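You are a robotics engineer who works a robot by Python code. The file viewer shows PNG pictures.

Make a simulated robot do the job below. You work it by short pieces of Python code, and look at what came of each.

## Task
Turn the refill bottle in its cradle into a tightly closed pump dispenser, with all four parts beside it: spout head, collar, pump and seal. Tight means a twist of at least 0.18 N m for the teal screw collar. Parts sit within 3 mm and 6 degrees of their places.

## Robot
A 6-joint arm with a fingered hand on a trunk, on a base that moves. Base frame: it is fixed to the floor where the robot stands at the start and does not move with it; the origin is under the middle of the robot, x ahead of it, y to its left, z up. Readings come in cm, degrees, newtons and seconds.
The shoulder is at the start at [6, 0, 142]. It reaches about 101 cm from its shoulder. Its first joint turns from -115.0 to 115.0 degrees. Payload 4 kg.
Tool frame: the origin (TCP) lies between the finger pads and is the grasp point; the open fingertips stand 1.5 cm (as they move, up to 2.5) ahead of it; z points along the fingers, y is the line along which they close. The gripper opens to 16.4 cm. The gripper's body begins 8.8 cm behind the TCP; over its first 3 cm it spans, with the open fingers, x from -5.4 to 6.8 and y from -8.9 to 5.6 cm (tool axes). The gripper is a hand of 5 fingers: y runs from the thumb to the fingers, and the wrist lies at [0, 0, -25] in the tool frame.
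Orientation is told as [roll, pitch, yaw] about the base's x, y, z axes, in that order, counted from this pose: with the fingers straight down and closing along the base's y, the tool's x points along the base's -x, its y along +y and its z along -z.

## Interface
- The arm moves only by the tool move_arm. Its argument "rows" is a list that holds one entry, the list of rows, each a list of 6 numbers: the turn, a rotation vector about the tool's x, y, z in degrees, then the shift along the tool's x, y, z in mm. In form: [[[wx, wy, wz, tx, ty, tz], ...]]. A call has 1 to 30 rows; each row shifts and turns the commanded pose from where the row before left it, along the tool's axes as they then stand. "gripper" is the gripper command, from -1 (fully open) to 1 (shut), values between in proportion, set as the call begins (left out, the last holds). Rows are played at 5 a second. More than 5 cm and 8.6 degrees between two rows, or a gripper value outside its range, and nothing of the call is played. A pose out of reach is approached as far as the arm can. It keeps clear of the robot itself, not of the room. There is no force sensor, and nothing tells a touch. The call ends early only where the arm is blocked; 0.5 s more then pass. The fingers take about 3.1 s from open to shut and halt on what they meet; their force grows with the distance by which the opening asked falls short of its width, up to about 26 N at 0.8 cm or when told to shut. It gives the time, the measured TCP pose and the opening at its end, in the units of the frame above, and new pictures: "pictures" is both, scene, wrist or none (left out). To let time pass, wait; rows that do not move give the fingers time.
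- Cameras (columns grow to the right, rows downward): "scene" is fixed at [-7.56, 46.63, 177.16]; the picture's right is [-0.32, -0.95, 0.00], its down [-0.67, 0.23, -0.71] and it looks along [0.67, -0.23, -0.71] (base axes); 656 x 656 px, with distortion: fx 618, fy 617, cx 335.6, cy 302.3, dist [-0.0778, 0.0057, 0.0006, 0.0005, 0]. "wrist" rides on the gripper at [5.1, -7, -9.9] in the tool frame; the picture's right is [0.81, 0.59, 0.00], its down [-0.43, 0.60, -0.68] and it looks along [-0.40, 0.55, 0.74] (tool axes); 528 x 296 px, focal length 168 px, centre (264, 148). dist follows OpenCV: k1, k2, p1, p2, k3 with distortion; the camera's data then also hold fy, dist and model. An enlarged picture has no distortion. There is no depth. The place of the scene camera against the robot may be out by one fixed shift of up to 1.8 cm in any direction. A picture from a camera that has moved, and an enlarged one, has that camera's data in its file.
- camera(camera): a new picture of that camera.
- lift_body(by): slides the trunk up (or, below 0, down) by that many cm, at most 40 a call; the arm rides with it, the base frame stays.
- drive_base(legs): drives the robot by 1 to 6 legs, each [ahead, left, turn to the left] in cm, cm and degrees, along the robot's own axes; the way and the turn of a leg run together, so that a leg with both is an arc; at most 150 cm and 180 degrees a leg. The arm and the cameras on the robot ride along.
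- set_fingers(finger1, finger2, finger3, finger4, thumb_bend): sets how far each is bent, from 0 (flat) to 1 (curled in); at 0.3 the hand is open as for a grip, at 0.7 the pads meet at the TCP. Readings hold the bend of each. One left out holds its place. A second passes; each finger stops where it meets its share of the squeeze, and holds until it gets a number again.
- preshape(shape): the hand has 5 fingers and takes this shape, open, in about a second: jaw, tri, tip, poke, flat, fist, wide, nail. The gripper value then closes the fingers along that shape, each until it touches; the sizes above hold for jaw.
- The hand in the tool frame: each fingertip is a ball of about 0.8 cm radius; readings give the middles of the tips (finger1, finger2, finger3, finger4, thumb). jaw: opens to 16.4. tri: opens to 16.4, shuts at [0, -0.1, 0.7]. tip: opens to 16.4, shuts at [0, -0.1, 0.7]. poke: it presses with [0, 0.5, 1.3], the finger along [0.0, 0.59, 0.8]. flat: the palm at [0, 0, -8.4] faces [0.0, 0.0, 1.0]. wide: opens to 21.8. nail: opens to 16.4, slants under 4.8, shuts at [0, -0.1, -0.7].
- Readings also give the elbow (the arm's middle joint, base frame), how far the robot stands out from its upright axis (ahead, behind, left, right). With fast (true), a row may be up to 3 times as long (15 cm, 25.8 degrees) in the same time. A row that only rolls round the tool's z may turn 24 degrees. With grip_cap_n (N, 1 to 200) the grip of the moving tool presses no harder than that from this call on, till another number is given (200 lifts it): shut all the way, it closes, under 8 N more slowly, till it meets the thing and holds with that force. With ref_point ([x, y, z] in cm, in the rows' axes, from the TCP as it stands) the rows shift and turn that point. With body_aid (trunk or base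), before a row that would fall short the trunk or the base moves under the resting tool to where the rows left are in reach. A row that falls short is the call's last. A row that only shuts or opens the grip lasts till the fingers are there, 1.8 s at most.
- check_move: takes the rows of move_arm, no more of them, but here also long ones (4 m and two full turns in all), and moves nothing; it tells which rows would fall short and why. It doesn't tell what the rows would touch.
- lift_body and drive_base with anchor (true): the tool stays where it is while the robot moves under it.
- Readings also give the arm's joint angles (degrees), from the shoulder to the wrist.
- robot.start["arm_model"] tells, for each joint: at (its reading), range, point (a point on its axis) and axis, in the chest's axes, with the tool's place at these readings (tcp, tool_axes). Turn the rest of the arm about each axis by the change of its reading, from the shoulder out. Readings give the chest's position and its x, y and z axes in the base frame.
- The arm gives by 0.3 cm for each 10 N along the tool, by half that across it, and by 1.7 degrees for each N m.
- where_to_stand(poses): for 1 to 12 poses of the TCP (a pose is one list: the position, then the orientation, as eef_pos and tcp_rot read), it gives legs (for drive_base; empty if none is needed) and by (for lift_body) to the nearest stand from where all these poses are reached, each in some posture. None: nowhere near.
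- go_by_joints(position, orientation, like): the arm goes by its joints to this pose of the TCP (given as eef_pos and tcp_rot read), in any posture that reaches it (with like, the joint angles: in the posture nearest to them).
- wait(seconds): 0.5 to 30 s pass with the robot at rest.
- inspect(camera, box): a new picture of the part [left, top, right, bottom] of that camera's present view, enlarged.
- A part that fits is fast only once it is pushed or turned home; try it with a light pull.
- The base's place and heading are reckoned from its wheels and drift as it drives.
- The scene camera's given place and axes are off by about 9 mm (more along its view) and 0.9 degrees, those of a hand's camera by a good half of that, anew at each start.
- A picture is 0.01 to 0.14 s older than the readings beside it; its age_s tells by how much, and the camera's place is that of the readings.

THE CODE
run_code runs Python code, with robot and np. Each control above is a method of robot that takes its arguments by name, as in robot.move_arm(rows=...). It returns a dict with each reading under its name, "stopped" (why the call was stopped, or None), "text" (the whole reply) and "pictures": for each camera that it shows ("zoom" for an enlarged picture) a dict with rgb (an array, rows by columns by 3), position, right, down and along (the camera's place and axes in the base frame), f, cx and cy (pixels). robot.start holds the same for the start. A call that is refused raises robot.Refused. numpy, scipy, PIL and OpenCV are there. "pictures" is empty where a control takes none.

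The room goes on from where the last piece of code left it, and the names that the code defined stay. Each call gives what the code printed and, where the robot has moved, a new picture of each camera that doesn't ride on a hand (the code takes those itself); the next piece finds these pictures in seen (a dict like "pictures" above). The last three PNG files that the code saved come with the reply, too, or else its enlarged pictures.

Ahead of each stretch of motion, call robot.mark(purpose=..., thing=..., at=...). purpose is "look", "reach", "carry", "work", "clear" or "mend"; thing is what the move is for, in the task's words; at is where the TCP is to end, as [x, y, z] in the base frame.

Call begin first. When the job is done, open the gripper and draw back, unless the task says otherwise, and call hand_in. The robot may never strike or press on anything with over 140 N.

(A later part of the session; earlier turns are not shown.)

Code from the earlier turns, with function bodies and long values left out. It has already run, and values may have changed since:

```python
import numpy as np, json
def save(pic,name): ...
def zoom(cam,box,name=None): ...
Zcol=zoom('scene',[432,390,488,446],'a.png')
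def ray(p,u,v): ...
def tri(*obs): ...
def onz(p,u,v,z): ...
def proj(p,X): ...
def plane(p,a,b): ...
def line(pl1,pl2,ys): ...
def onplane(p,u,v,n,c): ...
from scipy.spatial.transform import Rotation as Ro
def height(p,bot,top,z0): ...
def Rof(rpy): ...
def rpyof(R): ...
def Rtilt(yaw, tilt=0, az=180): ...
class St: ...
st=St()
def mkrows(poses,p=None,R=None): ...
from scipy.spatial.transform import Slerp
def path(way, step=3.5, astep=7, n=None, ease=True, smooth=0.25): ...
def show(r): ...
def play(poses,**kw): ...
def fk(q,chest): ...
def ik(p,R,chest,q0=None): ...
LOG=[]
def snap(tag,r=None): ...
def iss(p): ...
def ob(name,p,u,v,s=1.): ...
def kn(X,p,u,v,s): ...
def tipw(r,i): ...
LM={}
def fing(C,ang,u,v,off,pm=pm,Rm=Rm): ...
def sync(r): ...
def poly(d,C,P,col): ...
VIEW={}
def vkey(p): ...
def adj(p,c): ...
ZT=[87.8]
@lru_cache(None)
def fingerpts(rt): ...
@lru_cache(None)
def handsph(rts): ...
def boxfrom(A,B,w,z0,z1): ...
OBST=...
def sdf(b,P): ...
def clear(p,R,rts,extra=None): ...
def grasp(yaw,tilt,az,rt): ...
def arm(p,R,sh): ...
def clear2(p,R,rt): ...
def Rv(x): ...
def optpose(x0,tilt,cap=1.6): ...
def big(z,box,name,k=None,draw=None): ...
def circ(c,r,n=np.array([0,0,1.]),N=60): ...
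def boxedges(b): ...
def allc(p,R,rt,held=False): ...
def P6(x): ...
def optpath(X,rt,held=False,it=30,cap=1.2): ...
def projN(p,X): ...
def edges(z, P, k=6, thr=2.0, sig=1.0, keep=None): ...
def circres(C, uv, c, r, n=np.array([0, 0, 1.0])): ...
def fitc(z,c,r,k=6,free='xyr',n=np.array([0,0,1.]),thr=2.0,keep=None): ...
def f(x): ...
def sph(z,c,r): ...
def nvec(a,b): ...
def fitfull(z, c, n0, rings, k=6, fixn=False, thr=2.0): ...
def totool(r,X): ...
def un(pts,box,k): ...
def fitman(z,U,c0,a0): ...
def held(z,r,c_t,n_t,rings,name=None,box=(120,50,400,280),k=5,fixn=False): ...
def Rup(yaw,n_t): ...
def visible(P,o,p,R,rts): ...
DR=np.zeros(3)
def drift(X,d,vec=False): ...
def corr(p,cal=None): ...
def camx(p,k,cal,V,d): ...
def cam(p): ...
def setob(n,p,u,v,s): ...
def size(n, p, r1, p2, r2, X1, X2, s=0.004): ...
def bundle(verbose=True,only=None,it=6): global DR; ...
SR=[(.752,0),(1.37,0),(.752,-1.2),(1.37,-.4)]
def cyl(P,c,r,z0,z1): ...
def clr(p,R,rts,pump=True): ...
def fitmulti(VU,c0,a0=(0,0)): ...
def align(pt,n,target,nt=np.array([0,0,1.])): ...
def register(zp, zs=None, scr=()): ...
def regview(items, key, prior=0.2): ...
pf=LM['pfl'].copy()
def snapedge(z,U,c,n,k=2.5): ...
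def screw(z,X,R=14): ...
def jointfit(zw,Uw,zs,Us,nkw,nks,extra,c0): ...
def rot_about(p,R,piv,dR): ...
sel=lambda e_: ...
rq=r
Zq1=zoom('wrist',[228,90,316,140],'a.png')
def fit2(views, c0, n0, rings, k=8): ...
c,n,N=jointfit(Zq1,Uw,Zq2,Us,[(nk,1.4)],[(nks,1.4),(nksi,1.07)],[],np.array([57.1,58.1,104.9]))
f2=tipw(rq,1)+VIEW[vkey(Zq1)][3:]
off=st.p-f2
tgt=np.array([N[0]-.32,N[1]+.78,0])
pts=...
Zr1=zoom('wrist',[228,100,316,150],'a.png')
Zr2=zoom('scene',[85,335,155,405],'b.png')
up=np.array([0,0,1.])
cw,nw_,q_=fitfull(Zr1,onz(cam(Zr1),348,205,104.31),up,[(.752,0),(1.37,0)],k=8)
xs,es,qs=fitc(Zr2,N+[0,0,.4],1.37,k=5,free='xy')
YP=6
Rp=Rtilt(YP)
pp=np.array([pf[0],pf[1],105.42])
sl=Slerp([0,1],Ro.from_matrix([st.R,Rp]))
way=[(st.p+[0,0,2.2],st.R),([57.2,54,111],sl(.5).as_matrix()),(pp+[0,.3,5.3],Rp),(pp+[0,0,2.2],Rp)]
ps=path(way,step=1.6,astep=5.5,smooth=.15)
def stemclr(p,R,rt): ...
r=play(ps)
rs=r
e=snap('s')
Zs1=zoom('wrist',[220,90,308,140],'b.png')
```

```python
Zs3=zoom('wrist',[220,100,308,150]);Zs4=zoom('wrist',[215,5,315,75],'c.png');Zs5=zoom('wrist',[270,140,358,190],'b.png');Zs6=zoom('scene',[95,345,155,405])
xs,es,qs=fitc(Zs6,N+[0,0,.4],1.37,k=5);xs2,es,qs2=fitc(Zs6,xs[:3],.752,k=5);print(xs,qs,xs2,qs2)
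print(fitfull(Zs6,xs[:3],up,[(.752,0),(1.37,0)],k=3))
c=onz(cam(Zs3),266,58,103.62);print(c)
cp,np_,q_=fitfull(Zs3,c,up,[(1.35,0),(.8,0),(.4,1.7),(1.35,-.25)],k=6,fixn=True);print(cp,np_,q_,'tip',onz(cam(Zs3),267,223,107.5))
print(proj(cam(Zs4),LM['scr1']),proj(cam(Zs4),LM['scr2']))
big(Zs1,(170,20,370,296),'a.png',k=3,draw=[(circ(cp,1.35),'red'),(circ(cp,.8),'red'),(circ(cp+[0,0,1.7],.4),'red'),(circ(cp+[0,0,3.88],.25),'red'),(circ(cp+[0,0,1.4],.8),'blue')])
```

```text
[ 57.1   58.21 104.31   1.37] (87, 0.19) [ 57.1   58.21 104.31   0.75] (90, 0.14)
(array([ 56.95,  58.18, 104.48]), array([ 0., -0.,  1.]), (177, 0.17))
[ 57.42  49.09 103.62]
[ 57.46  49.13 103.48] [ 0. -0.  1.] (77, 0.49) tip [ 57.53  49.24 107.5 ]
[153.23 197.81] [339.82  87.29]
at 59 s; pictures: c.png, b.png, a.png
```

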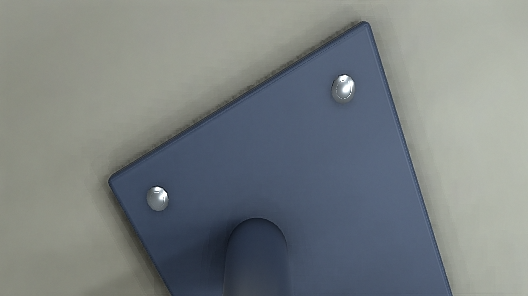

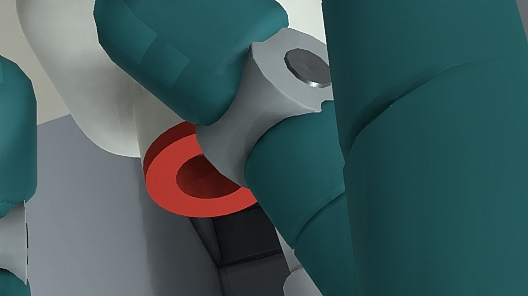

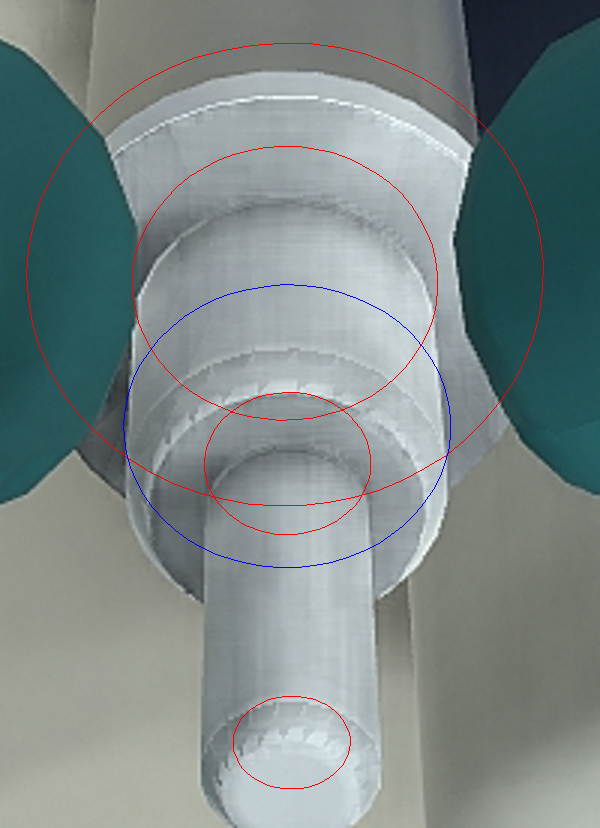

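```python
cp,np_,q_=fitfull(Zs1,np.array([57.6,49.3,103.62]),up,[(1.35,0),(.8,0),(.4,1.7),(1.35,-.25)],k=5,fixn=True);print(cp,np_,q_)
big(Zs1,(170,20,370,296),'a.png',k=3,draw=[(circ(cp,1.35),'red'),(circ(cp,.8),'red'),(circ(cp+[0,0,1.7],.4),'red'),(circ(cp+[0,0,3.88],.25),'red'),(circ(cp+[0,0,1.4],.8),'blue')])
print('tool',totool(rs,cp), 'tips mean',np.mean(rs['fingertips'],0))
```

```text
[ 57.57  49.3  103.61] [0. 0. 1.] (142, 0.45)
tool [ 0.24 -0.31  3.95] tips mean [-0.03  0.01  0.65]
at 59 s; pictures: a.png
```

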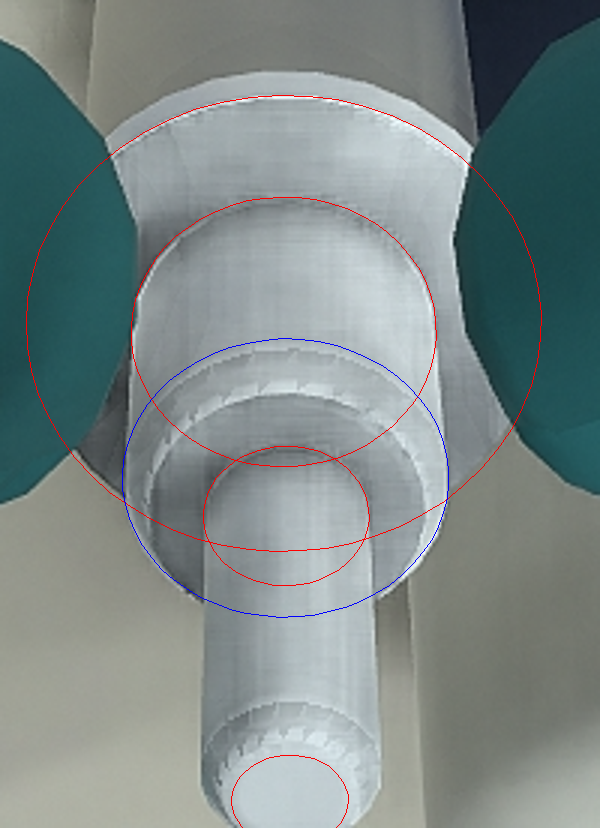

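```python
st.p=np.array(rs['eef_pos']);st.R=Rof(rs['tcp_rot'])
pp=np.array([cp[0],cp[1],105.33])
r=play(path([(pp+[0,0,1],Rp),(pp,Rp)],n=4,smooth=.1))
r=play([(st.p,st.R)]*3,gripper=1,grip_cap_n=15); rt_=r; print(r['fingertips'])
Zt1=zoom('wrist',[220,105,308,170],'a.png'); Zt2=zoom('scene',[140,320,220,400],'b.png')
```

```text
{'time': 60.5, 'eef_pos': [57.57, 49.01, 105.36], 'tcp_rot': [0.2, -0.3, 6.2], 'grip_width': 3.54, 'bend': [0.61, 0.61, 0.61, 0.61, 0.61], 'joint angles': [-19.1, 37.4, 0.0, 100.8, 0.1, 41.3, -76.8], 'elbow': [29.19, 38.93, 158.29], 'stopped': None}
err [-0.   -0.29  0.03] [ 0.23 -0.28  0.2 ]
{'time': 62.4, 'eef_pos': [57.61, 49.12, 105.45], 'tcp_rot': [0.2, -0.3, 6.2], 'grip_width': 0.84, 'bend': [0.68, 0.67, 0.67, 0.67, 0.68], 'joint angles': [-19.2, 37.5, 0.0, 100.8, 0.1, 41.3, -76.7], 'elbow': [29.19, 38.93, 158.29], 'stopped': None}
err [ 0.04 -0.18  0.12] [ 0.23 -0.28  0.2 ]
[[1.21, -0.42, 0.65], [0.84, 1.13, 0.81], [-0.8, 1.18, 0.62], [-1.28, -0.4, 0.75], [0.0, -1.22, 0.77]]
at 62 s; pictures: scene, a.png, b.png
```

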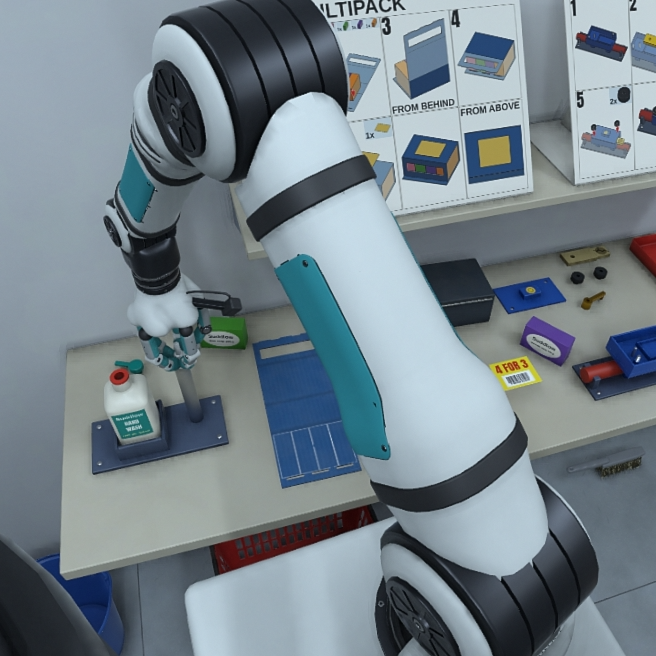

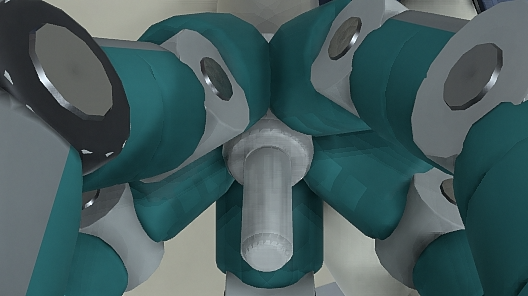

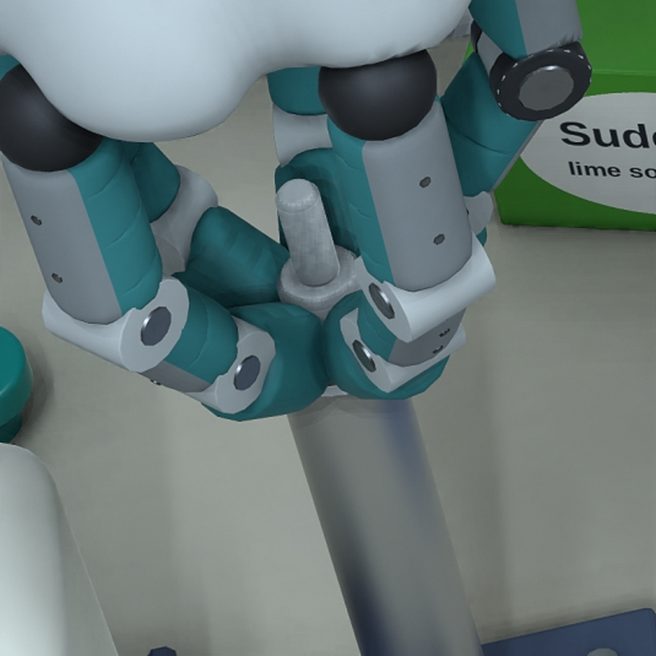

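```python
st.p=st.p+[-.04,-.27,.05];st.R=Ro.from_rotvec(np.radians([.15,-.25,.1])).as_matrix()@st.R
robot.mark(purpose='carry',thing='pump',at=[57.1,58.2,106.3])
top=np.array([57.6,49.24,122.0])
ps=path([(np.array([57.6,49.22,107.]),Rp),(top,Rp)],step=1.7,smooth=.1);print(len(ps),np.array([clr(p,R,1.4) for p,R in ps]).min(0))
r=play(ps); ru=r; print(r['fingertips'])
e=snap('u'); save(e['w'],'c.png')
Zu1=zoom('wrist',[190,40,340,125],'a.png'); Zu2=zoom('scene',[100,235,240,375],'b.png')
```

```text
13 [-1.03  5.62  4.35  4.84  7.11 17.34 16.98 42.88]
{'time': 65.5, 'eef_pos': [57.49, 49.37, 122.13], 'tcp_rot': [-0.3, 0.2, 5.7], 'grip_width': 0.84, 'bend': [0.68, 0.67, 0.66, 0.67, 0.68], 'joint angles': [-19.4, 23.0, 0.0, 96.0, -0.1, 61.0, -75.9], 'elbow': [22.35, 36.4, 163.22], 'stopped': None}
err [-0.11  0.13  0.13] [-0.32  0.17 -0.3 ]
[[1.17, -0.44, 0.59], [0.84, 1.13, 0.81], [-0.8, 1.18, 0.62], [-1.28, -0.4, 0.75], [0.0, -1.22, 0.77]]
at 65 s; pictures: scene, c.png, a.png, b.png
```

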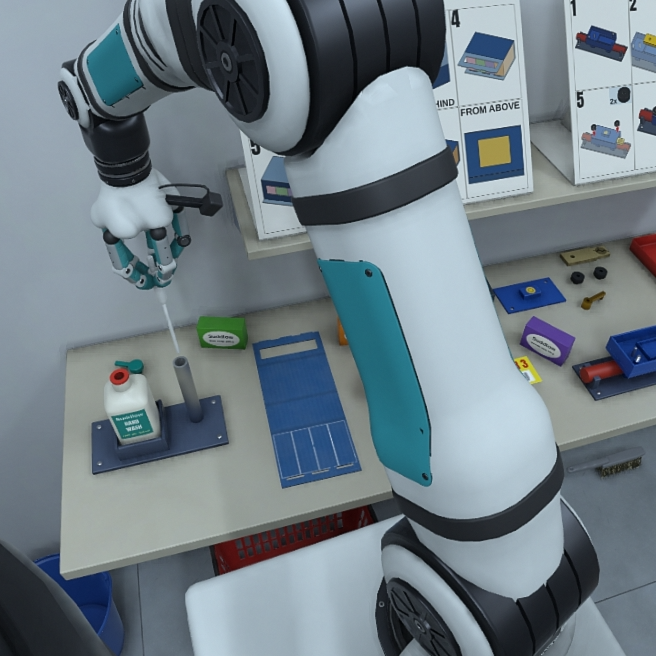

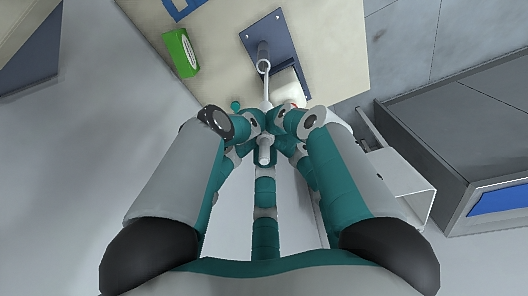

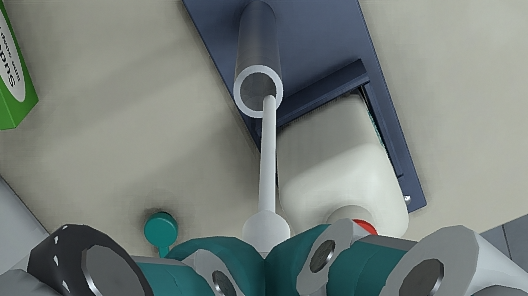

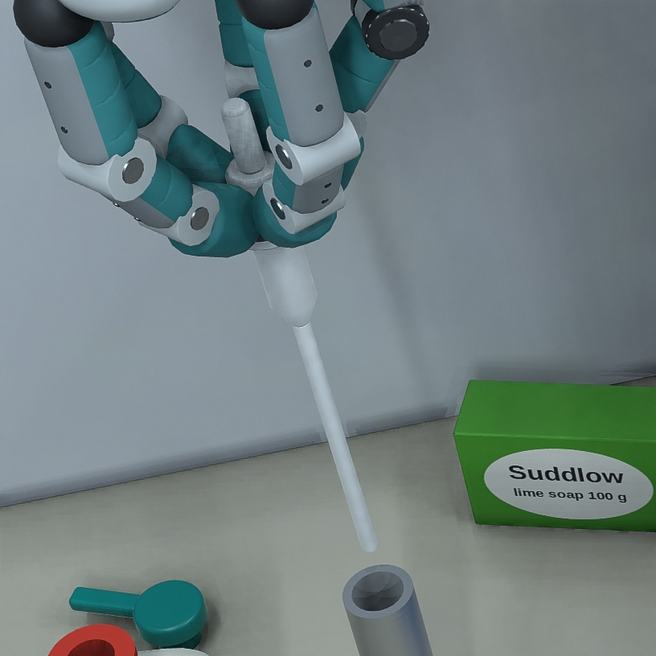

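```python
Zu3=zoom('wrist',[220,45,308,95]);Zu4=zoom('wrist',[220,130,308,180]);Zu5=zoom('scene',[150,325,210,385]);Zu6=zoom('wrist',[225,0,335,62],'c.png');Zu7=zoom('wrist',[195,80,283,130])
sa,_,qa=fitc(Zu5,[pf[0],pf[1],103.37],1.15,k=8);sb,_,qb=fitc(Zu3,onz(cam(Zu3),260,125,103.37),sa[3],k=8);print(sa,qa,sb,qb)
print(proj(cam(Zu6),LM['scr1']),proj(cam(Zu6),LM['scr2']))
big(Zu3,(200,60,330,220),'a.png',draw=[(circ(sb[:3],sb[3]),'red')]);big(Zu5,(220,180,440,500),'b.png',k=2,draw=[(circ(sa[:3],sa[3]),'red')])
```

```text
[ 57.65  49.22 103.37   1.15] (85, 0.21) [ 57.74  49.24 103.37   1.14] (81, 0.17)
[106.99 175.21] [251.86  84.66]
at 65 s; pictures: c.png, a.png, b.png
```

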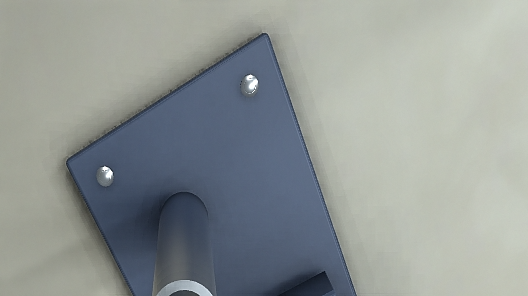

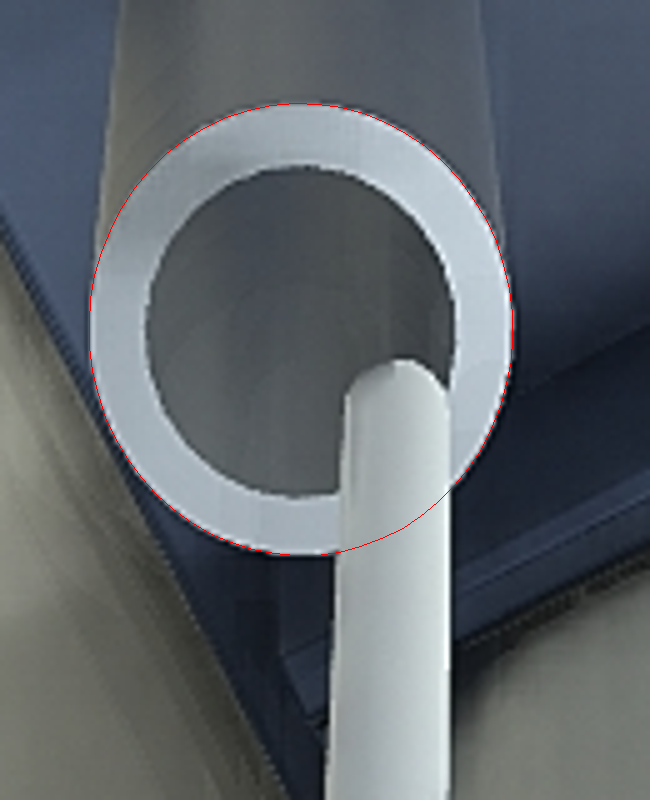

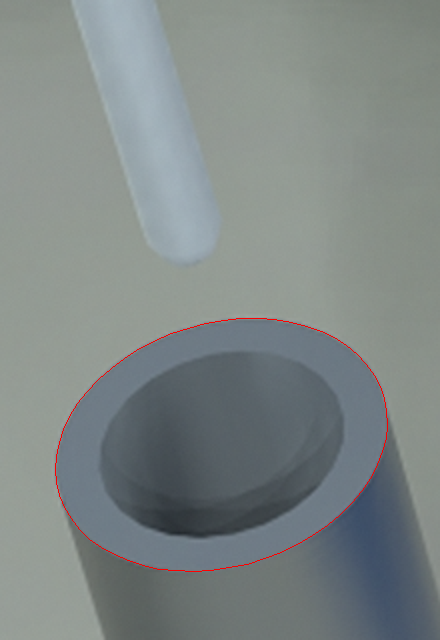

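```python
ob('stand',Zu5,*proj(cam(Zu5),sa[:3]),1);ob('stand',Zu3,*proj(cam(Zu3),sb[:3]),.7);size('stand',Zu3,sb[3],Zu5,sa[3],sb[:3],sa[:3],.006)
ob('scr1',Zu6,104.7,176.5,1);ob('scr2',Zu6,249.3,85.5,1)
ob('scr1',Zs4,157,199,1.2);ob('scr2',Zs4,343,89,1.2);ob('pfl',Zs1,*proj(cam(Zs1),cp),1);ob('ptip',Zs1,267,283.5,1.5)
ob('spout',Zu1,161,228.5,1.5)
bundle(only=['neck','pfl','stand','spout','collar'])
tipT,d1=tri((cam(Zu3),279.1,141.9),(cam(Zu5),310.5,293.5))
uv=(np.array([267,252.])-[Zt1['cx'],Zt1['cy']])/Zt1['f']*Zu4['f']+[Zu4['cx'],Zu4['cy']]
stemT,d2=tri((cam(Zu4),*uv),(cam(Zu2),235,107));print(tipT,d1,stemT,d2)
lowT,d3=tri((cam(Zu1),266.5,218),(cam(Zu2),301,320));print(lowT,d3)
ax=(stemT-tipT);L=np.linalg.norm(ax);ax/=L;print(L,ax,np.degrees(np.arccos(ax[2])))
hole=fitc(Zs6,onz(cam(Zs6),*proj(cam(Zs6),xs[:3]),LM['neck'][2]+.4),.752,k=12)[0][:3];print('hole',hole)
big(Zu4,(180,80,360,260),'a.png',draw=[([stemT],'red')])
```

```text
scene [ 0.14 -0.22  0.64  0.67  0.78  2.36] [0.1  0.15 0.14 0.24 0.18 0.22]
wrist [ 0.18  0.02  0.19 -0.11  0.09  0.11] [0.09 0.11 0.12 0.06 0.06 0.08] table 87.96 0.1 drift [-0.11 -0.26  0.03] [0.14 0.12 0.16]
collar [42.63  7.72 89.93] [0.18 0.13 0.12] [0.19 0.52 0.22 0.46]
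neck [ 57.    58.31 103.92] [0.07 0.06 0.08] [1.07 0.46 0.39 0.71]
pfl [ 57.62  49.26 103.64] [0.07 0.06 0.08] [0.51 0.46 0.16 0.04 0.23]
spout [71.74 57.71 89.76] [0.15 0.1  0.19] [0.78 0.8  0.25 2.09]
stand [ 57.63  49.26 103.35] [0.07 0.06 0.09] [0.3  0.38]
[ 56.95  49.07 106.33] [0.01 0.01] [ 57.48  49.24 124.24] [0.05 0.05]
[ 57.25  49.15 116.2 ] [0. 0.]
17.91790785444513 [0.03 0.01 1.  ] 1.7599111886032852
hole [ 57.05  58.25 104.32]
at 65 s; pictures: a.png
```

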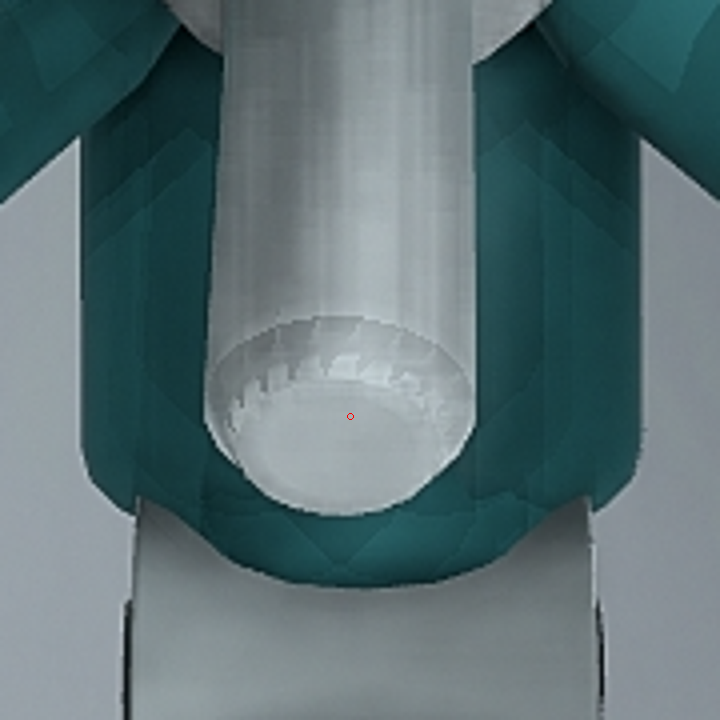

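```python
ax=np.array([57.46,49.26,124.28])-tipT;ax/=np.linalg.norm(ax)
pe=np.array(ru['eef_pos'])+VIEW[vkey(Zu3)][3:];print(pe-st.p)
# in-hand geometry from the true pose of this view
Ru=Ro.from_rotvec(np.radians(VIEW[vkey(Zu3)][:3])).as_matrix()@Rof(ru['tcp_rot'])
tip_t=Ru.T@(tipT-pe);ax_t=Ru.T@ax;print(tip_t,ax_t)
R1=Rup(15,ax_t);p1=hole+[0,0,1.2]-R1@tip_t
ps=path([(p1+[0,-2,.7],Slerp([0,1],Ro.from_matrix([st.R,R1]))(.85).as_matrix()),(p1,R1)],step=1.3,astep=4,smooth=.15);print(len(ps),min((p+R@tip_t)[2] for p,R in ps))
r=play(ps); rv=r
Zv1=zoom('wrist',[220,50,308,100],'a.png'); Zv2=zoom('scene',[85,335,155,405],'b.png')
```

```text
[-0.16  0.14  0.13]
[ 0.45 -0.2  15.8 ] [-0.02  0.   -1.  ]
9 105.52421430407338
{'time': 67.8, 'eef_pos': [57.11, 58.3, 121.44], 'tcp_rot': [0.3, -1.4, 14.8], 'grip_width': 0.79, 'bend': [0.68, 0.67, 0.66, 0.67, 0.68], 'joint angles': [-27.9, 27.4, 0.0, 90.5, 0.1, 60.5, -76.5], 'elbow': [23.13, 39.89, 162.19], 'stopped': None}
err [ 0.04 -0.1   0.11] [ 0.08  0.05 -0.2 ]
at 68 s; pictures: scene, a.png, b.png
```

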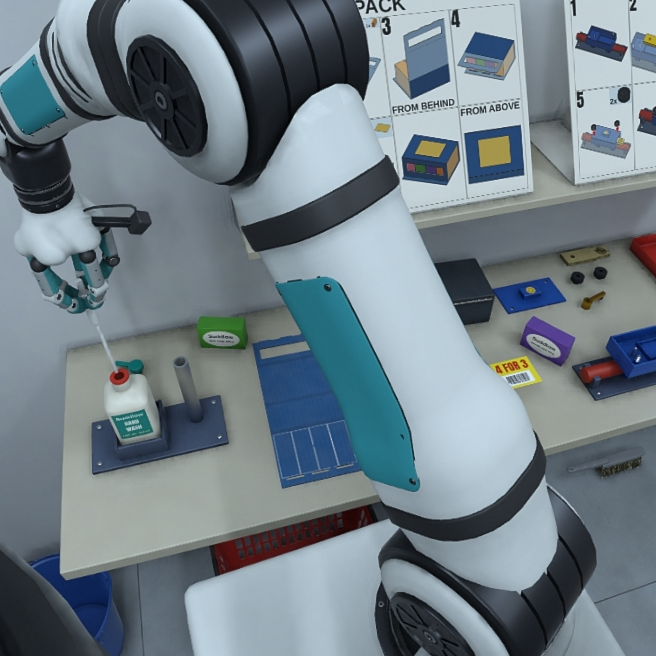

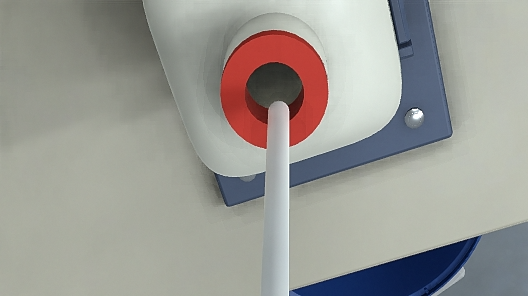

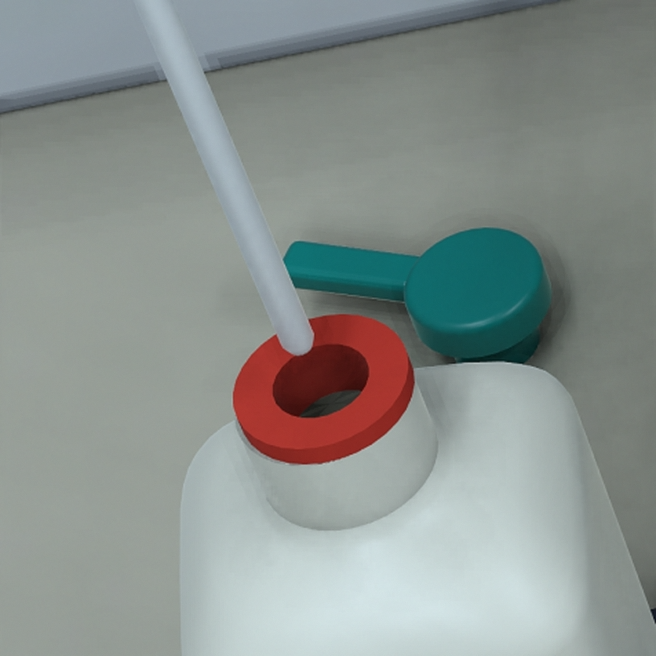

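```python
def reg_on_seal(zw,zs):
    xs,_,q1=fitc(zs,hole,1.37,k=6,free='xy')
    xw,ew,q2=fitc(zw,xs[:3],1.37,k=12,free='xy');xw,ew,q2=fitc(zw,xw[:3],1.37,k=3,free='xy');print('seal scene',xs,q1,'wrist',xw,q2)
    return xs[:3],xw[:3],ew
hs,hw,ew=reg_on_seal(Zv1,Zv2)
regview([(Zv1,ew,hs,1.37,1.5),(Zv1,np.array([414.,118]),LM['scr3'],None,1.5)],vkey(Zv1))
T,d=tri((cam(Zv1),279,111.5),(cam(Zv2),297,339));print(T-hs,d)
if np.linalg.norm((T-hs)[:2])<.35:
    dz=-(T[2]+9.87-.35-hs[2]-.45)   # body's end to 4.5 mm above the seal
    d=np.r_[-(T-hs)[:2]*.7,dz];print(d)
    ps=path([(st.p+[d[0],d[1],-1],st.R),(st.p+d,st.R)],step=1.3,smooth=.1)
    r=play(ps); rw=r
    Zw1_=zoom('wrist',[220,70,308,120],'a.png'); Zw2_=zoom('scene',[80,325,160,405],'b.png');Zw3_=zoom('wrist',[220,130,308,180],'c.png')
```

```text
seal scene [ 57.05  58.25 104.32   1.37] (79, 0.15) wrist [ 57.13  58.16 104.32   1.37] (59, 0.46)
view [-0.03  0.09  0.05 -0.04  0.1   0.04] rms 0.37 [0.11 0.15 0.13 0.07 0.06 0.12]
[-0.09  0.11  1.21] [0.05 0.05]
[  0.06  -0.08 -10.28]
{'time': 70.1, 'eef_pos': [56.99, 58.35, 111.07], 'tcp_rot': [0.3, -1.4, 14.8], 'grip_width': 0.71, 'bend': [0.68, 0.67, 0.66, 0.67, 0.69], 'joint angles': [-27.9, 35.4, 0.0, 94.4, 0.1, 48.7, -76.6], 'elbow': [26.79, 41.7, 159.2], 'stopped': None}
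err [-0.14  0.03  0.02] [ 0.08  0.05 -0.2 ]
at 70 s; pictures: scene, a.png, b.png, c.png
```

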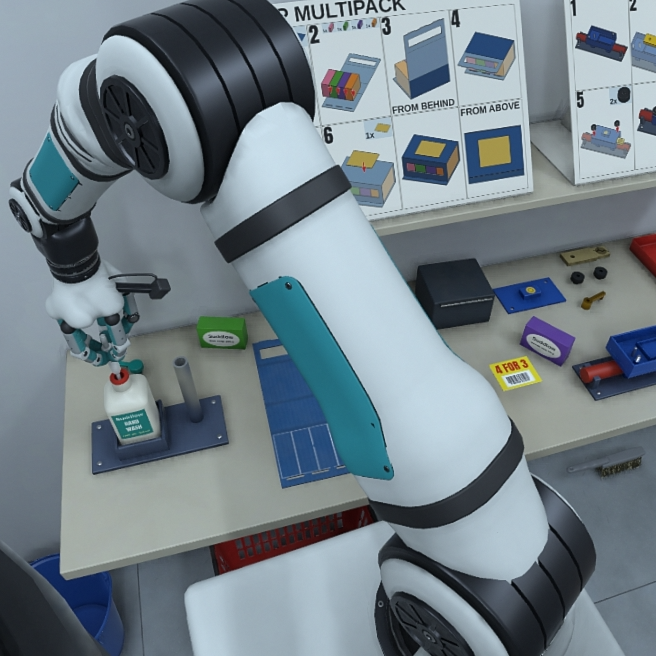

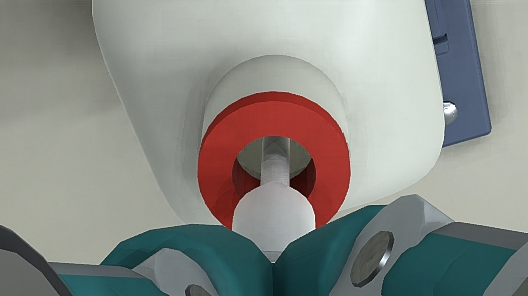

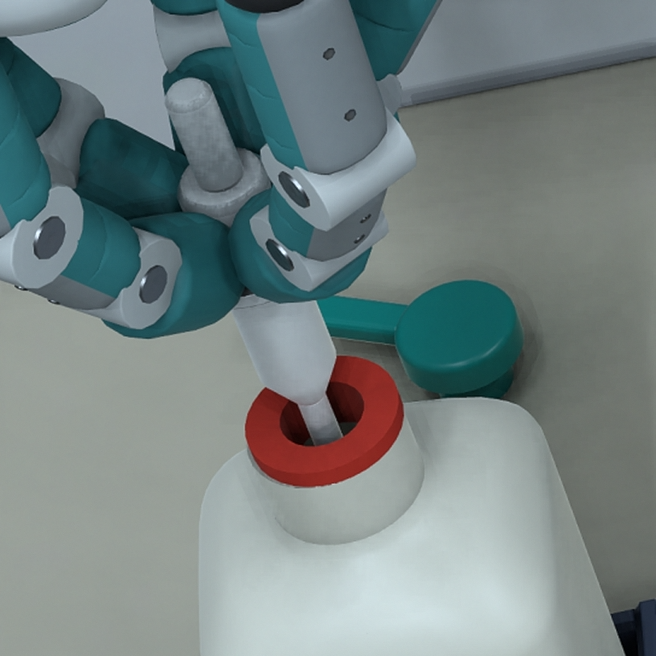

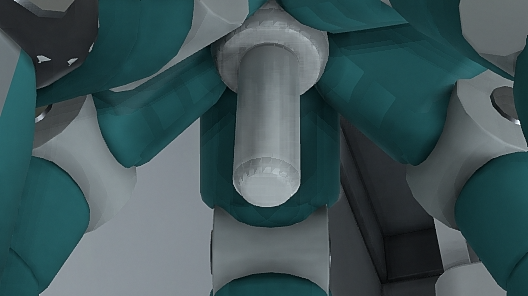

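```python
hs,hw,ew=reg_on_seal(Zw1_,Zw2_)
regview([(Zw1_,ew,hs,1.37,1.5)],vkey(Zw1_))
Sx,d=tri((cam(Zw3_),266,191),(cam(Zw2_),188,93));print('stem',Sx-hs,d)
Lx,d=tri((cam(Zw1_),275.5,190),(cam(Zw2_),313,397));print('body end',Lx-hs,d)
dz=-(Sx[2]-hs[2]-4.13);dxy=-((Sx+Lx)/2-hs)[:2]*.6;print(dz,dxy)
p0=st.p.copy()
r=play([(p0+np.r_[dxy,dz*t],st.R) for t in (.1,.25,.42,.6,.76,.88,.96,1.03)]); rx=r; print(r['fingertips'])
Zx2=zoom('scene',[80,325,160,405],'b.png');Zx3=zoom('wrist',[220,130,308,180]);Zx1=zoom('wrist',[220,70,308,120],'a.png')
```

```text
seal scene [ 57.05  58.25 104.32   1.37] (70, 0.21) wrist [ 57.04  58.26 104.32   1.37] (66, 0.28)
view [ 0.01 -0.   -0.    0.   -0.01  0.02] rms 0.18 [0.12 0.12 0.12 0.04 0.04 0.05]
stem [0.04 0.02 8.79] [0.03 0.03]
body end [-0.03  0.02  0.53] [0. 0.]
-4.661145446993241 [-0.   -0.01]
{'time': 72.1, 'eef_pos': [57.17, 58.24, 106.56], 'tcp_rot': [0.3, -1.4, 14.8], 'grip_width': 0.73, 'bend': [0.68, 0.67, 0.66, 0.67, 0.69], 'joint angles': [-27.8, 39.9, 0.0, 94.5, 0.2, 44.0, -76.7], 'elbow': [28.55, 42.56, 157.22], 'stopped': None}
err [ 0.04 -0.07  0.31] [ 0.08  0.05 -0.2 ]
[[1.16, -0.27, 0.55], [0.84, 1.13, 0.81], [-0.82, 1.21, 0.7], [-1.26, -0.29, 0.73], [0.0, -1.22, 0.77]]
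at 72 s; pictures: scene, b.png, a.png
```

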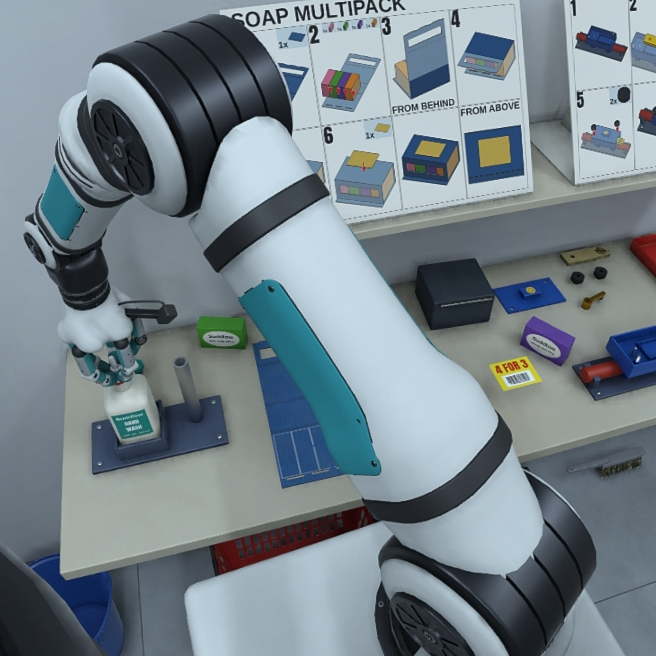

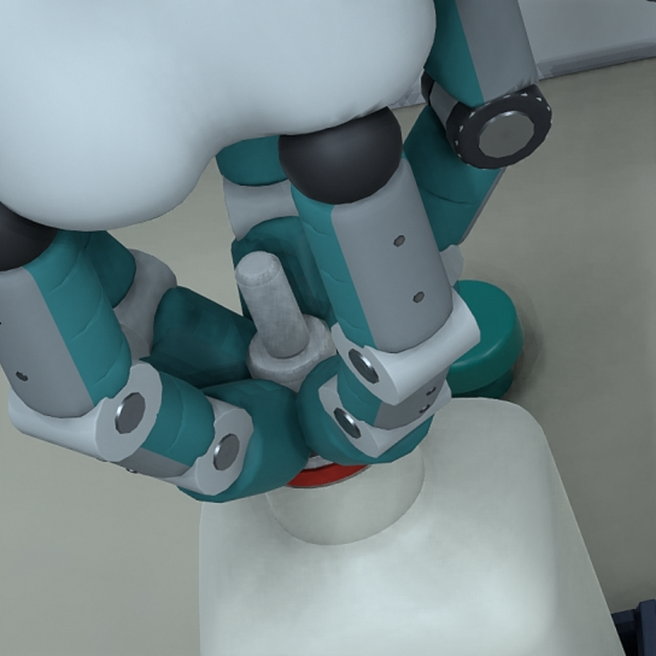

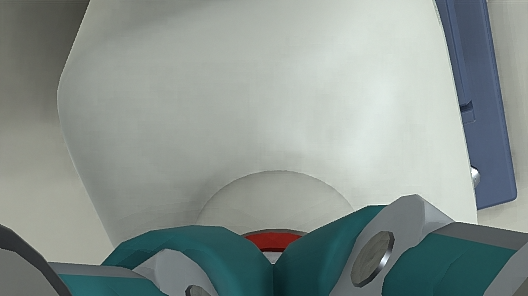

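```python
zt=ZT[0];col=LM['collar'].copy()
xa,ea,qa=fitc(Zcol,col,1.8,k=8);xb,eb,qb=fitc(Zcol,xa[:3],.88,k=6);print(xa,qa,xb,qb)
big(Zcol,(170,170,500,500),'a.png',k=3,draw=[(circ(xa[:3],xa[3]),'yellow'),(circ(xb[:3],xb[3]),'yellow'),(circ(xa[:3]-[0,0,2.0],xa[3]),'yellow'),(circ(xa[:3]-[0,0,.25],xb[3]),'red'),(circ(xa[:3]-[0,0,2.0],1.5),'red')])
print(LM['labA'],LM['labB'])
dd=np.r_[DR[:2],0]
OBST.update(table=boxfrom((33,-100),(37,73),-60,80,zt),label=boxfrom(LM['labB'][:2],LM['labA'][:2],-7.5,95.5,95.8),pink=boxfrom(LM['pinkFRb'][:2],LM['pinkBRb'][:2],2.9,zt,93.4))
RC=xa[3]
def clr2(p,R,rt):
    S=handsph((rt,)*5);P=S[:,:3]@R.T+p;rad=S[:,3]
    return np.array([(cyl(P,hs,.4,100,108.45)-rad).min(),(cyl(P,pf,1.15,88,103.4)-rad).min(),(cyl(P,col,RC,zt,col[2])-rad).min()]+[(sdf(OBST[k],P)-rad).min() for k in('shelf','poster','table','label','pink')])
pc=np.array([col[0],col[1],89.85]);Rc=Rtilt(36)
way=[(st.p+[0,0,5.5],st.R),([48,45,110],Rtilt(22)),([43.5,18,100],Rtilt(33)),(pc+[0,1.3,4.6],Rc),(pc+[0,1.0,3.0],Rc)]
ps=path(way,step=3.6,smooth=.12);print(len(ps))
for p,R in ps: print(p,clr2(p,R,3.4))
for d in ([0,.7,2],[0,.45,1],[0,.2,.4],[0,0,0]): print(d,clr2(pc+d,Rc,3.4))
print(robot.check_move(rows=[mkrows(ps)])['text'])
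```

```text
[42.65  7.73 89.93  1.76] (90, 0.42) [42.64  7.73 89.93  0.86] (85, 0.2)
[46.8   1.38 95.66] [41.33  1.71 95.64]
22
[ 57.13  58.31 108.27] [ 2.07  5.43 48.37 11.05 13.39 18.71 51.5  36.98]
[ 57.1   58.27 110.31] [ 2.3   6.91 49.55 11.03 13.28 20.74 52.39 37.84]
[ 56.56  57.49 111.47] [ 2.37  7.48 49.59 10.59 12.77 21.91 52.22 37.64]
[ 55.31  55.66 111.4 ] [ 1.52  6.84 47.99  9.49 11.72 21.86 50.48 35.9 ]
[ 53.83  53.51 111.12] [ 2.17  6.43 45.95  8.62 10.86 21.59 48.38 33.79]
[ 52.22  51.15 110.81] [ 4.19  6.14 43.48  8.34 10.47 21.29 46.13 31.57]
[ 50.47  48.6  110.47] [ 6.58  6.12 40.85  8.26 10.72 20.97 43.74 29.26]
[ 48.64  45.86 110.09] [ 9.57  7.19 38.08  7.44  9.78 20.61 41.21 26.91]
[ 47.62  42.73 109.16] [12.07  8.59 34.89  6.25  8.53 19.68 38.09 24.02]
[ 47.06  39.35 107.91] [14.66 10.31 31.43  5.81  7.84 18.43 34.63 20.75]
[ 46.48  35.91 106.63] [17.67 12.06 27.9   6.07  8.11 17.15 31.15 17.53]
[ 45.91  32.46 105.36] [20.89 14.37 24.4   6.84  8.54 15.88 27.74 14.46]
[ 45.35  29.08 104.11] [24.2  16.76 20.96  7.71  8.83 14.63 24.32 11.77]
[ 44.8   25.83 102.9 ] [27.43 19.41 17.66  7.84  9.1  13.42 20.88  9.7 ]
[ 44.29  22.74 101.76] [30.51 22.13 14.61  8.04  9.37 12.28 17.62  8.05]
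[ 43.81  19.86 100.69] [33.4  24.81 11.91  8.32  9.61 11.21 14.58  6.92]
[43.44 17.28 99.52] [35.96 27.25  9.51  8.53  9.84 10.04 11.79  5.48]
[43.21 15.04 98.17] [38.17 29.37  7.34  8.69 10.09  8.69  9.24  4.67]
[43.01 13.01 96.91] [40.17 31.31  5.59  8.93 10.41  7.43  6.93  4.82]
[42.83 11.13 95.75] [42.03 33.12  4.3   9.26 10.48  6.27  4.86  5.46]
[42.68  9.57 94.51] [43.59 34.62  3.07  9.42 10.57  5.03  3.05  6.17]
[42.63  8.72 92.85] [44.49 35.43  1.57  9.52 10.82  3.37  1.66  6.45]
[0, 0.7, 2] [44.85 35.7   0.82  9.65 11.04  2.37  1.1   6.27]
[0, 0.45, 1] [45.19 35.93  0.48  9.86 11.32  1.37  0.91  6.18]
[0, 0.2, 0.4] [45.49 36.16  0.66 10.01 11.51  0.77  0.93  6.28]
[0, 0, 0] [45.73 36.34  0.82 10.12 11.65  0.37  0.78  6.41]
every row is in reach
fingertips at the last pose, as now bent (base frame): [[41.6, 7.8, 92.3], [41.1, 9.2, 92.2], [42.4, 10.2, 92.2], [43.7, 9.3, 92.2], [43.1, 7.8, 92.2]]
at 72 s; pictures: scene, a.png
```

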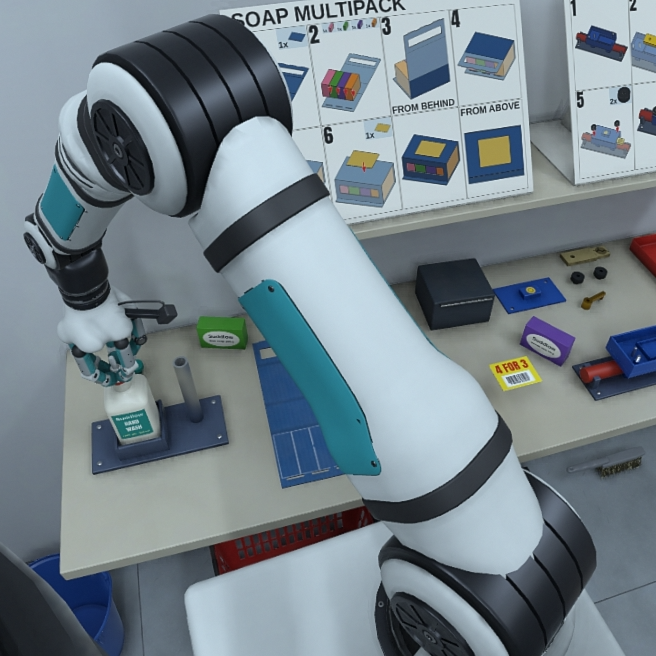

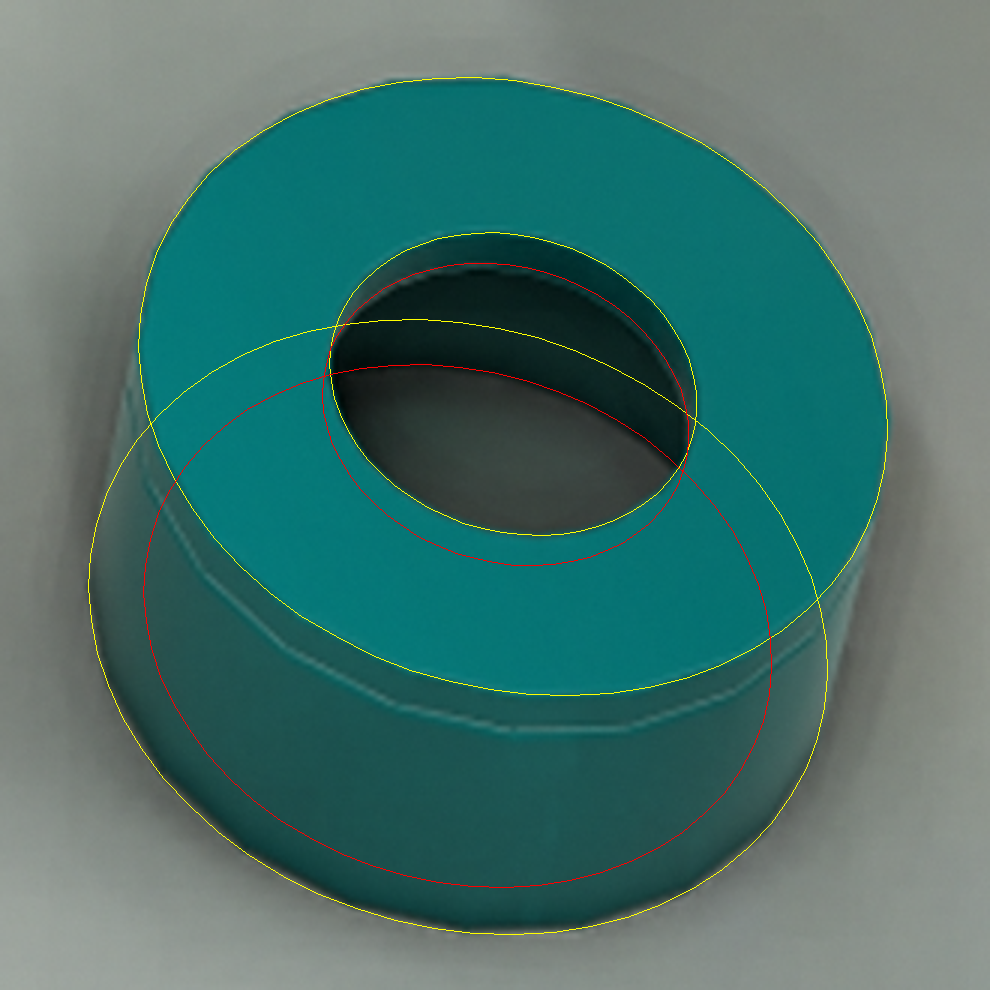

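```python
robot.mark(purpose='clear',thing='pump',at=list(st.p+[0,0,5.5]))
r=play([(st.p+[0,0,.15],st.R),(st.p+[0,0,.25],st.R)],gripper=0.35)
print(r['fingertips'])
robot.mark(purpose='reach',thing='collar',at=list(pc))
way=[(st.p+[0,0,5.3],st.R),([48,45,110],Rtilt(22)),([43.5,18,100],Rtilt(33)),(pc+[0,1.3,4.6],Rc),(pc+[0,1.0,3.0],Rc)]
r=play(path(way,step=3.4,smooth=.12)); ry=r; print(r['fingertips'])
e=snap('y'); save(e['w'],'c.png')
Zy1=zoom('wrist',[212,85,316,144],'a.png'); Zy2=zoom('scene',[85,335,155,405],'b.png')
```

```text
{'time': 73.0, 'eef_pos': [57.04, 58.37, 106.57], 'tcp_rot': [0.3, -1.4, 14.8], 'grip_width': 1.55, 'bend': [0.67, 0.66, 0.65, 0.66, 0.67], 'joint angles': [-27.9, 39.7, 0.0, 94.6, 0.1, 44.1, -76.6], 'elbow': [28.28, 42.57, 157.53], 'stopped': None}
err [-0.09  0.06  0.07] [ 0.08  0.05 -0.2 ]
[[1.42, -0.34, 0.58], [1.01, 1.45, 0.69], [-0.99, 1.38, 0.73], [-1.6, -0.41, 0.73], [0.02, -1.51, 0.74]]
{'time': 78.7, 'eef_pos': [42.43, 8.69, 92.96], 'tcp_rot': [-0.1, -0.1, 35.6], 'grip_width': 5.41, 'bend': [0.57, 0.57, 0.57, 0.57, 0.57], 'joint angles': [31.5, 43.2, 0.0, 120.0, 0.2, 16.7, -156.9], 'elbow': [29.15, 16.59, 155.47], 'stopped': None}
err [-0.2  -0.03  0.11] [-0.02 -0.14 -0.4 ]
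[[3.32, -1.14, 0.61], [1.99, 2.83, 0.61], [-2.11, 2.87, 0.68], [-3.36, -1.1, 0.6], [-0.02, -3.53, 0.63]]
at 79 s; pictures: scene, c.png, a.png, b.png
```

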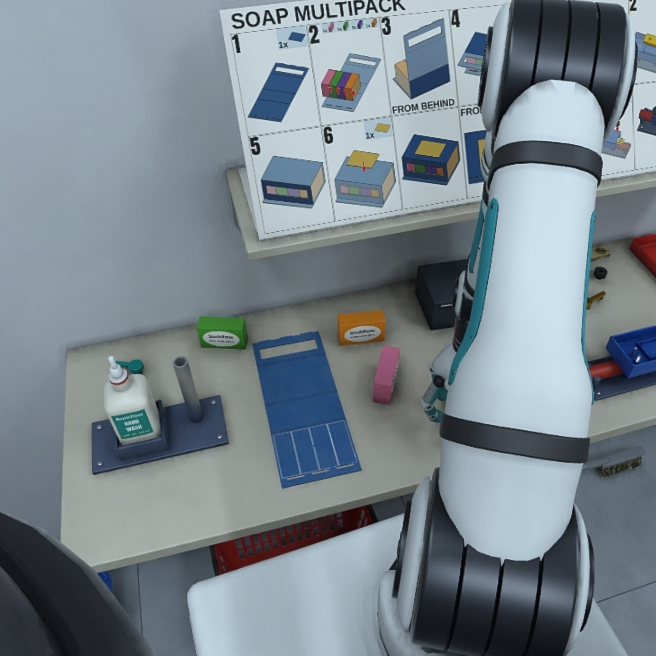

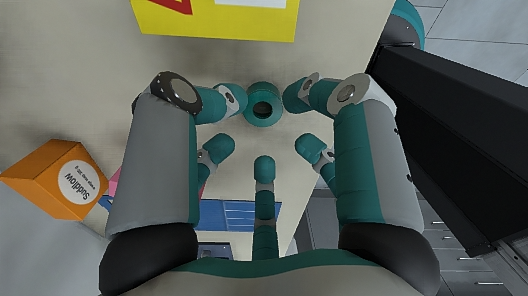

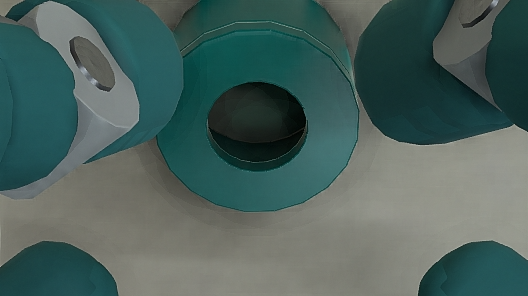

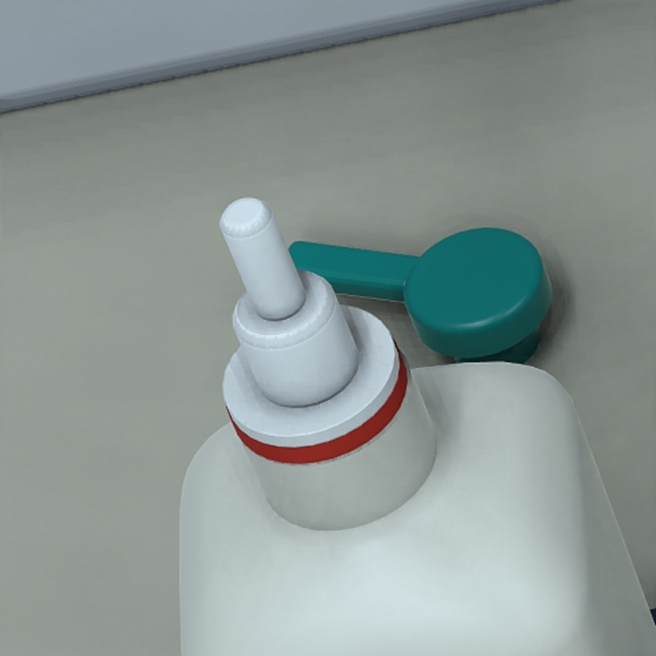

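```python
xf,_,qf=fitc(Zy2,hs+[0,0,.25],1.35,k=4,free='xy');print('pump flange',xf,qf,'tip',onz(cam(Zy2),245,213,108.45))
CR=[(1.76,0),(.86,0)]
cc,nc,q_=fitfull(Zy1,onz(cam(Zy1),257,122,89.93),up,CR,k=6,fixn=True);print(cc,nc,q_,totool(ry,cc))
big(Zy1,(130,0,390,230),'a.png',k=3,draw=[(circ(cc,1.76),'yellow'),(circ(cc,.86),'yellow')])
print([onz(cam(LOG[-1]['w']),u,v,95.65) for u,v in((140,33),(294,42))])
```

```text
pump flange [ 57.07  58.29 104.57   1.35] (23, 0.61) tip [ 57.12  58.35 108.45]
[42.64  7.48 90.23] [-0. -0.  1.] (61, 0.51) [ 0.54 -1.1   2.73]
[array([46.79,  1.34, 95.65]), array([41.37,  1.67, 95.65])]
at 79 s; pictures: a.png
```

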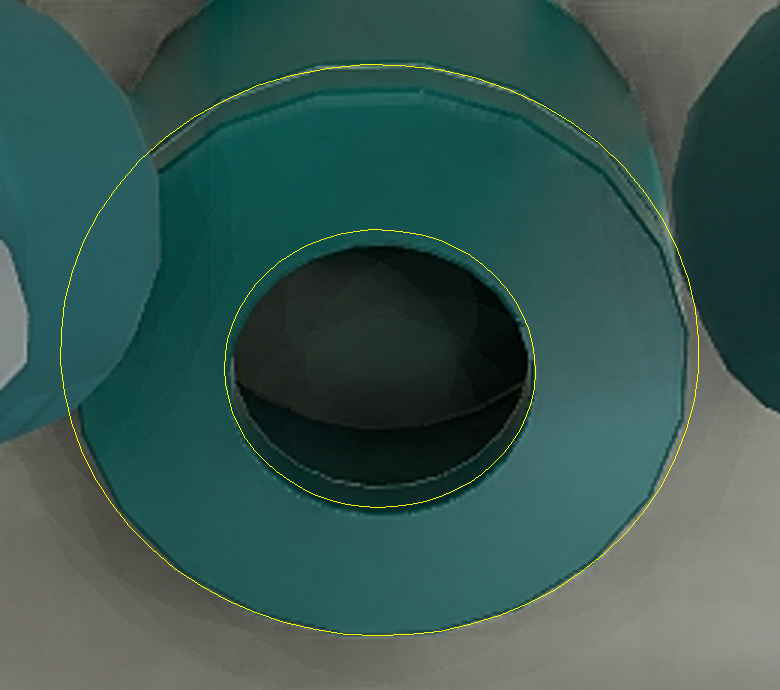

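```python
cc,nc,q_=fitfull(Zy1,onz(cam(Zy1),256.2,125.5,89.93),up,CR,k=2.5,fixn=True);print(cc,nc,q_,totool(ry,cc))
big(Zy1,(130,0,390,230),'a.png',k=3,draw=[(circ(cc,1.76),'yellow'),(circ(cc,.86),'yellow')])
xf,_,qf=fitc(Zy2,onz(cam(Zy2),311,371,104.57),1.35,k=3,free='xy');print(xf,qf)
xg,_,qg=fitc(Zy2,[57.05,58.25,103.92],1.37,k=3,free='xy');print(xg,qg)
big(Zy2,(200,180,460,540),'b.png',k=3,draw=[(circ(xf[:3],1.35),'blue'),(circ(xf[:3]-[0,0,.25],1.35),'yellow'),(circ(xf[:3],.8),'blue'),(circ(xf[:3]+[0,0,3.88],.25),'red'),(circ(xg[:3],1.37),'cyan')])
```

```text
[42.64  7.76 89.86] [-0.  0.  1.] (141, 0.42) [ 0.38 -0.87  3.1 ]
[ 57.12  58.37 104.57   1.35] (73, 0.35)
[ 57.07  58.3  103.92   1.37] (25, 0.56)
at 79 s; pictures: a.png, b.png
```

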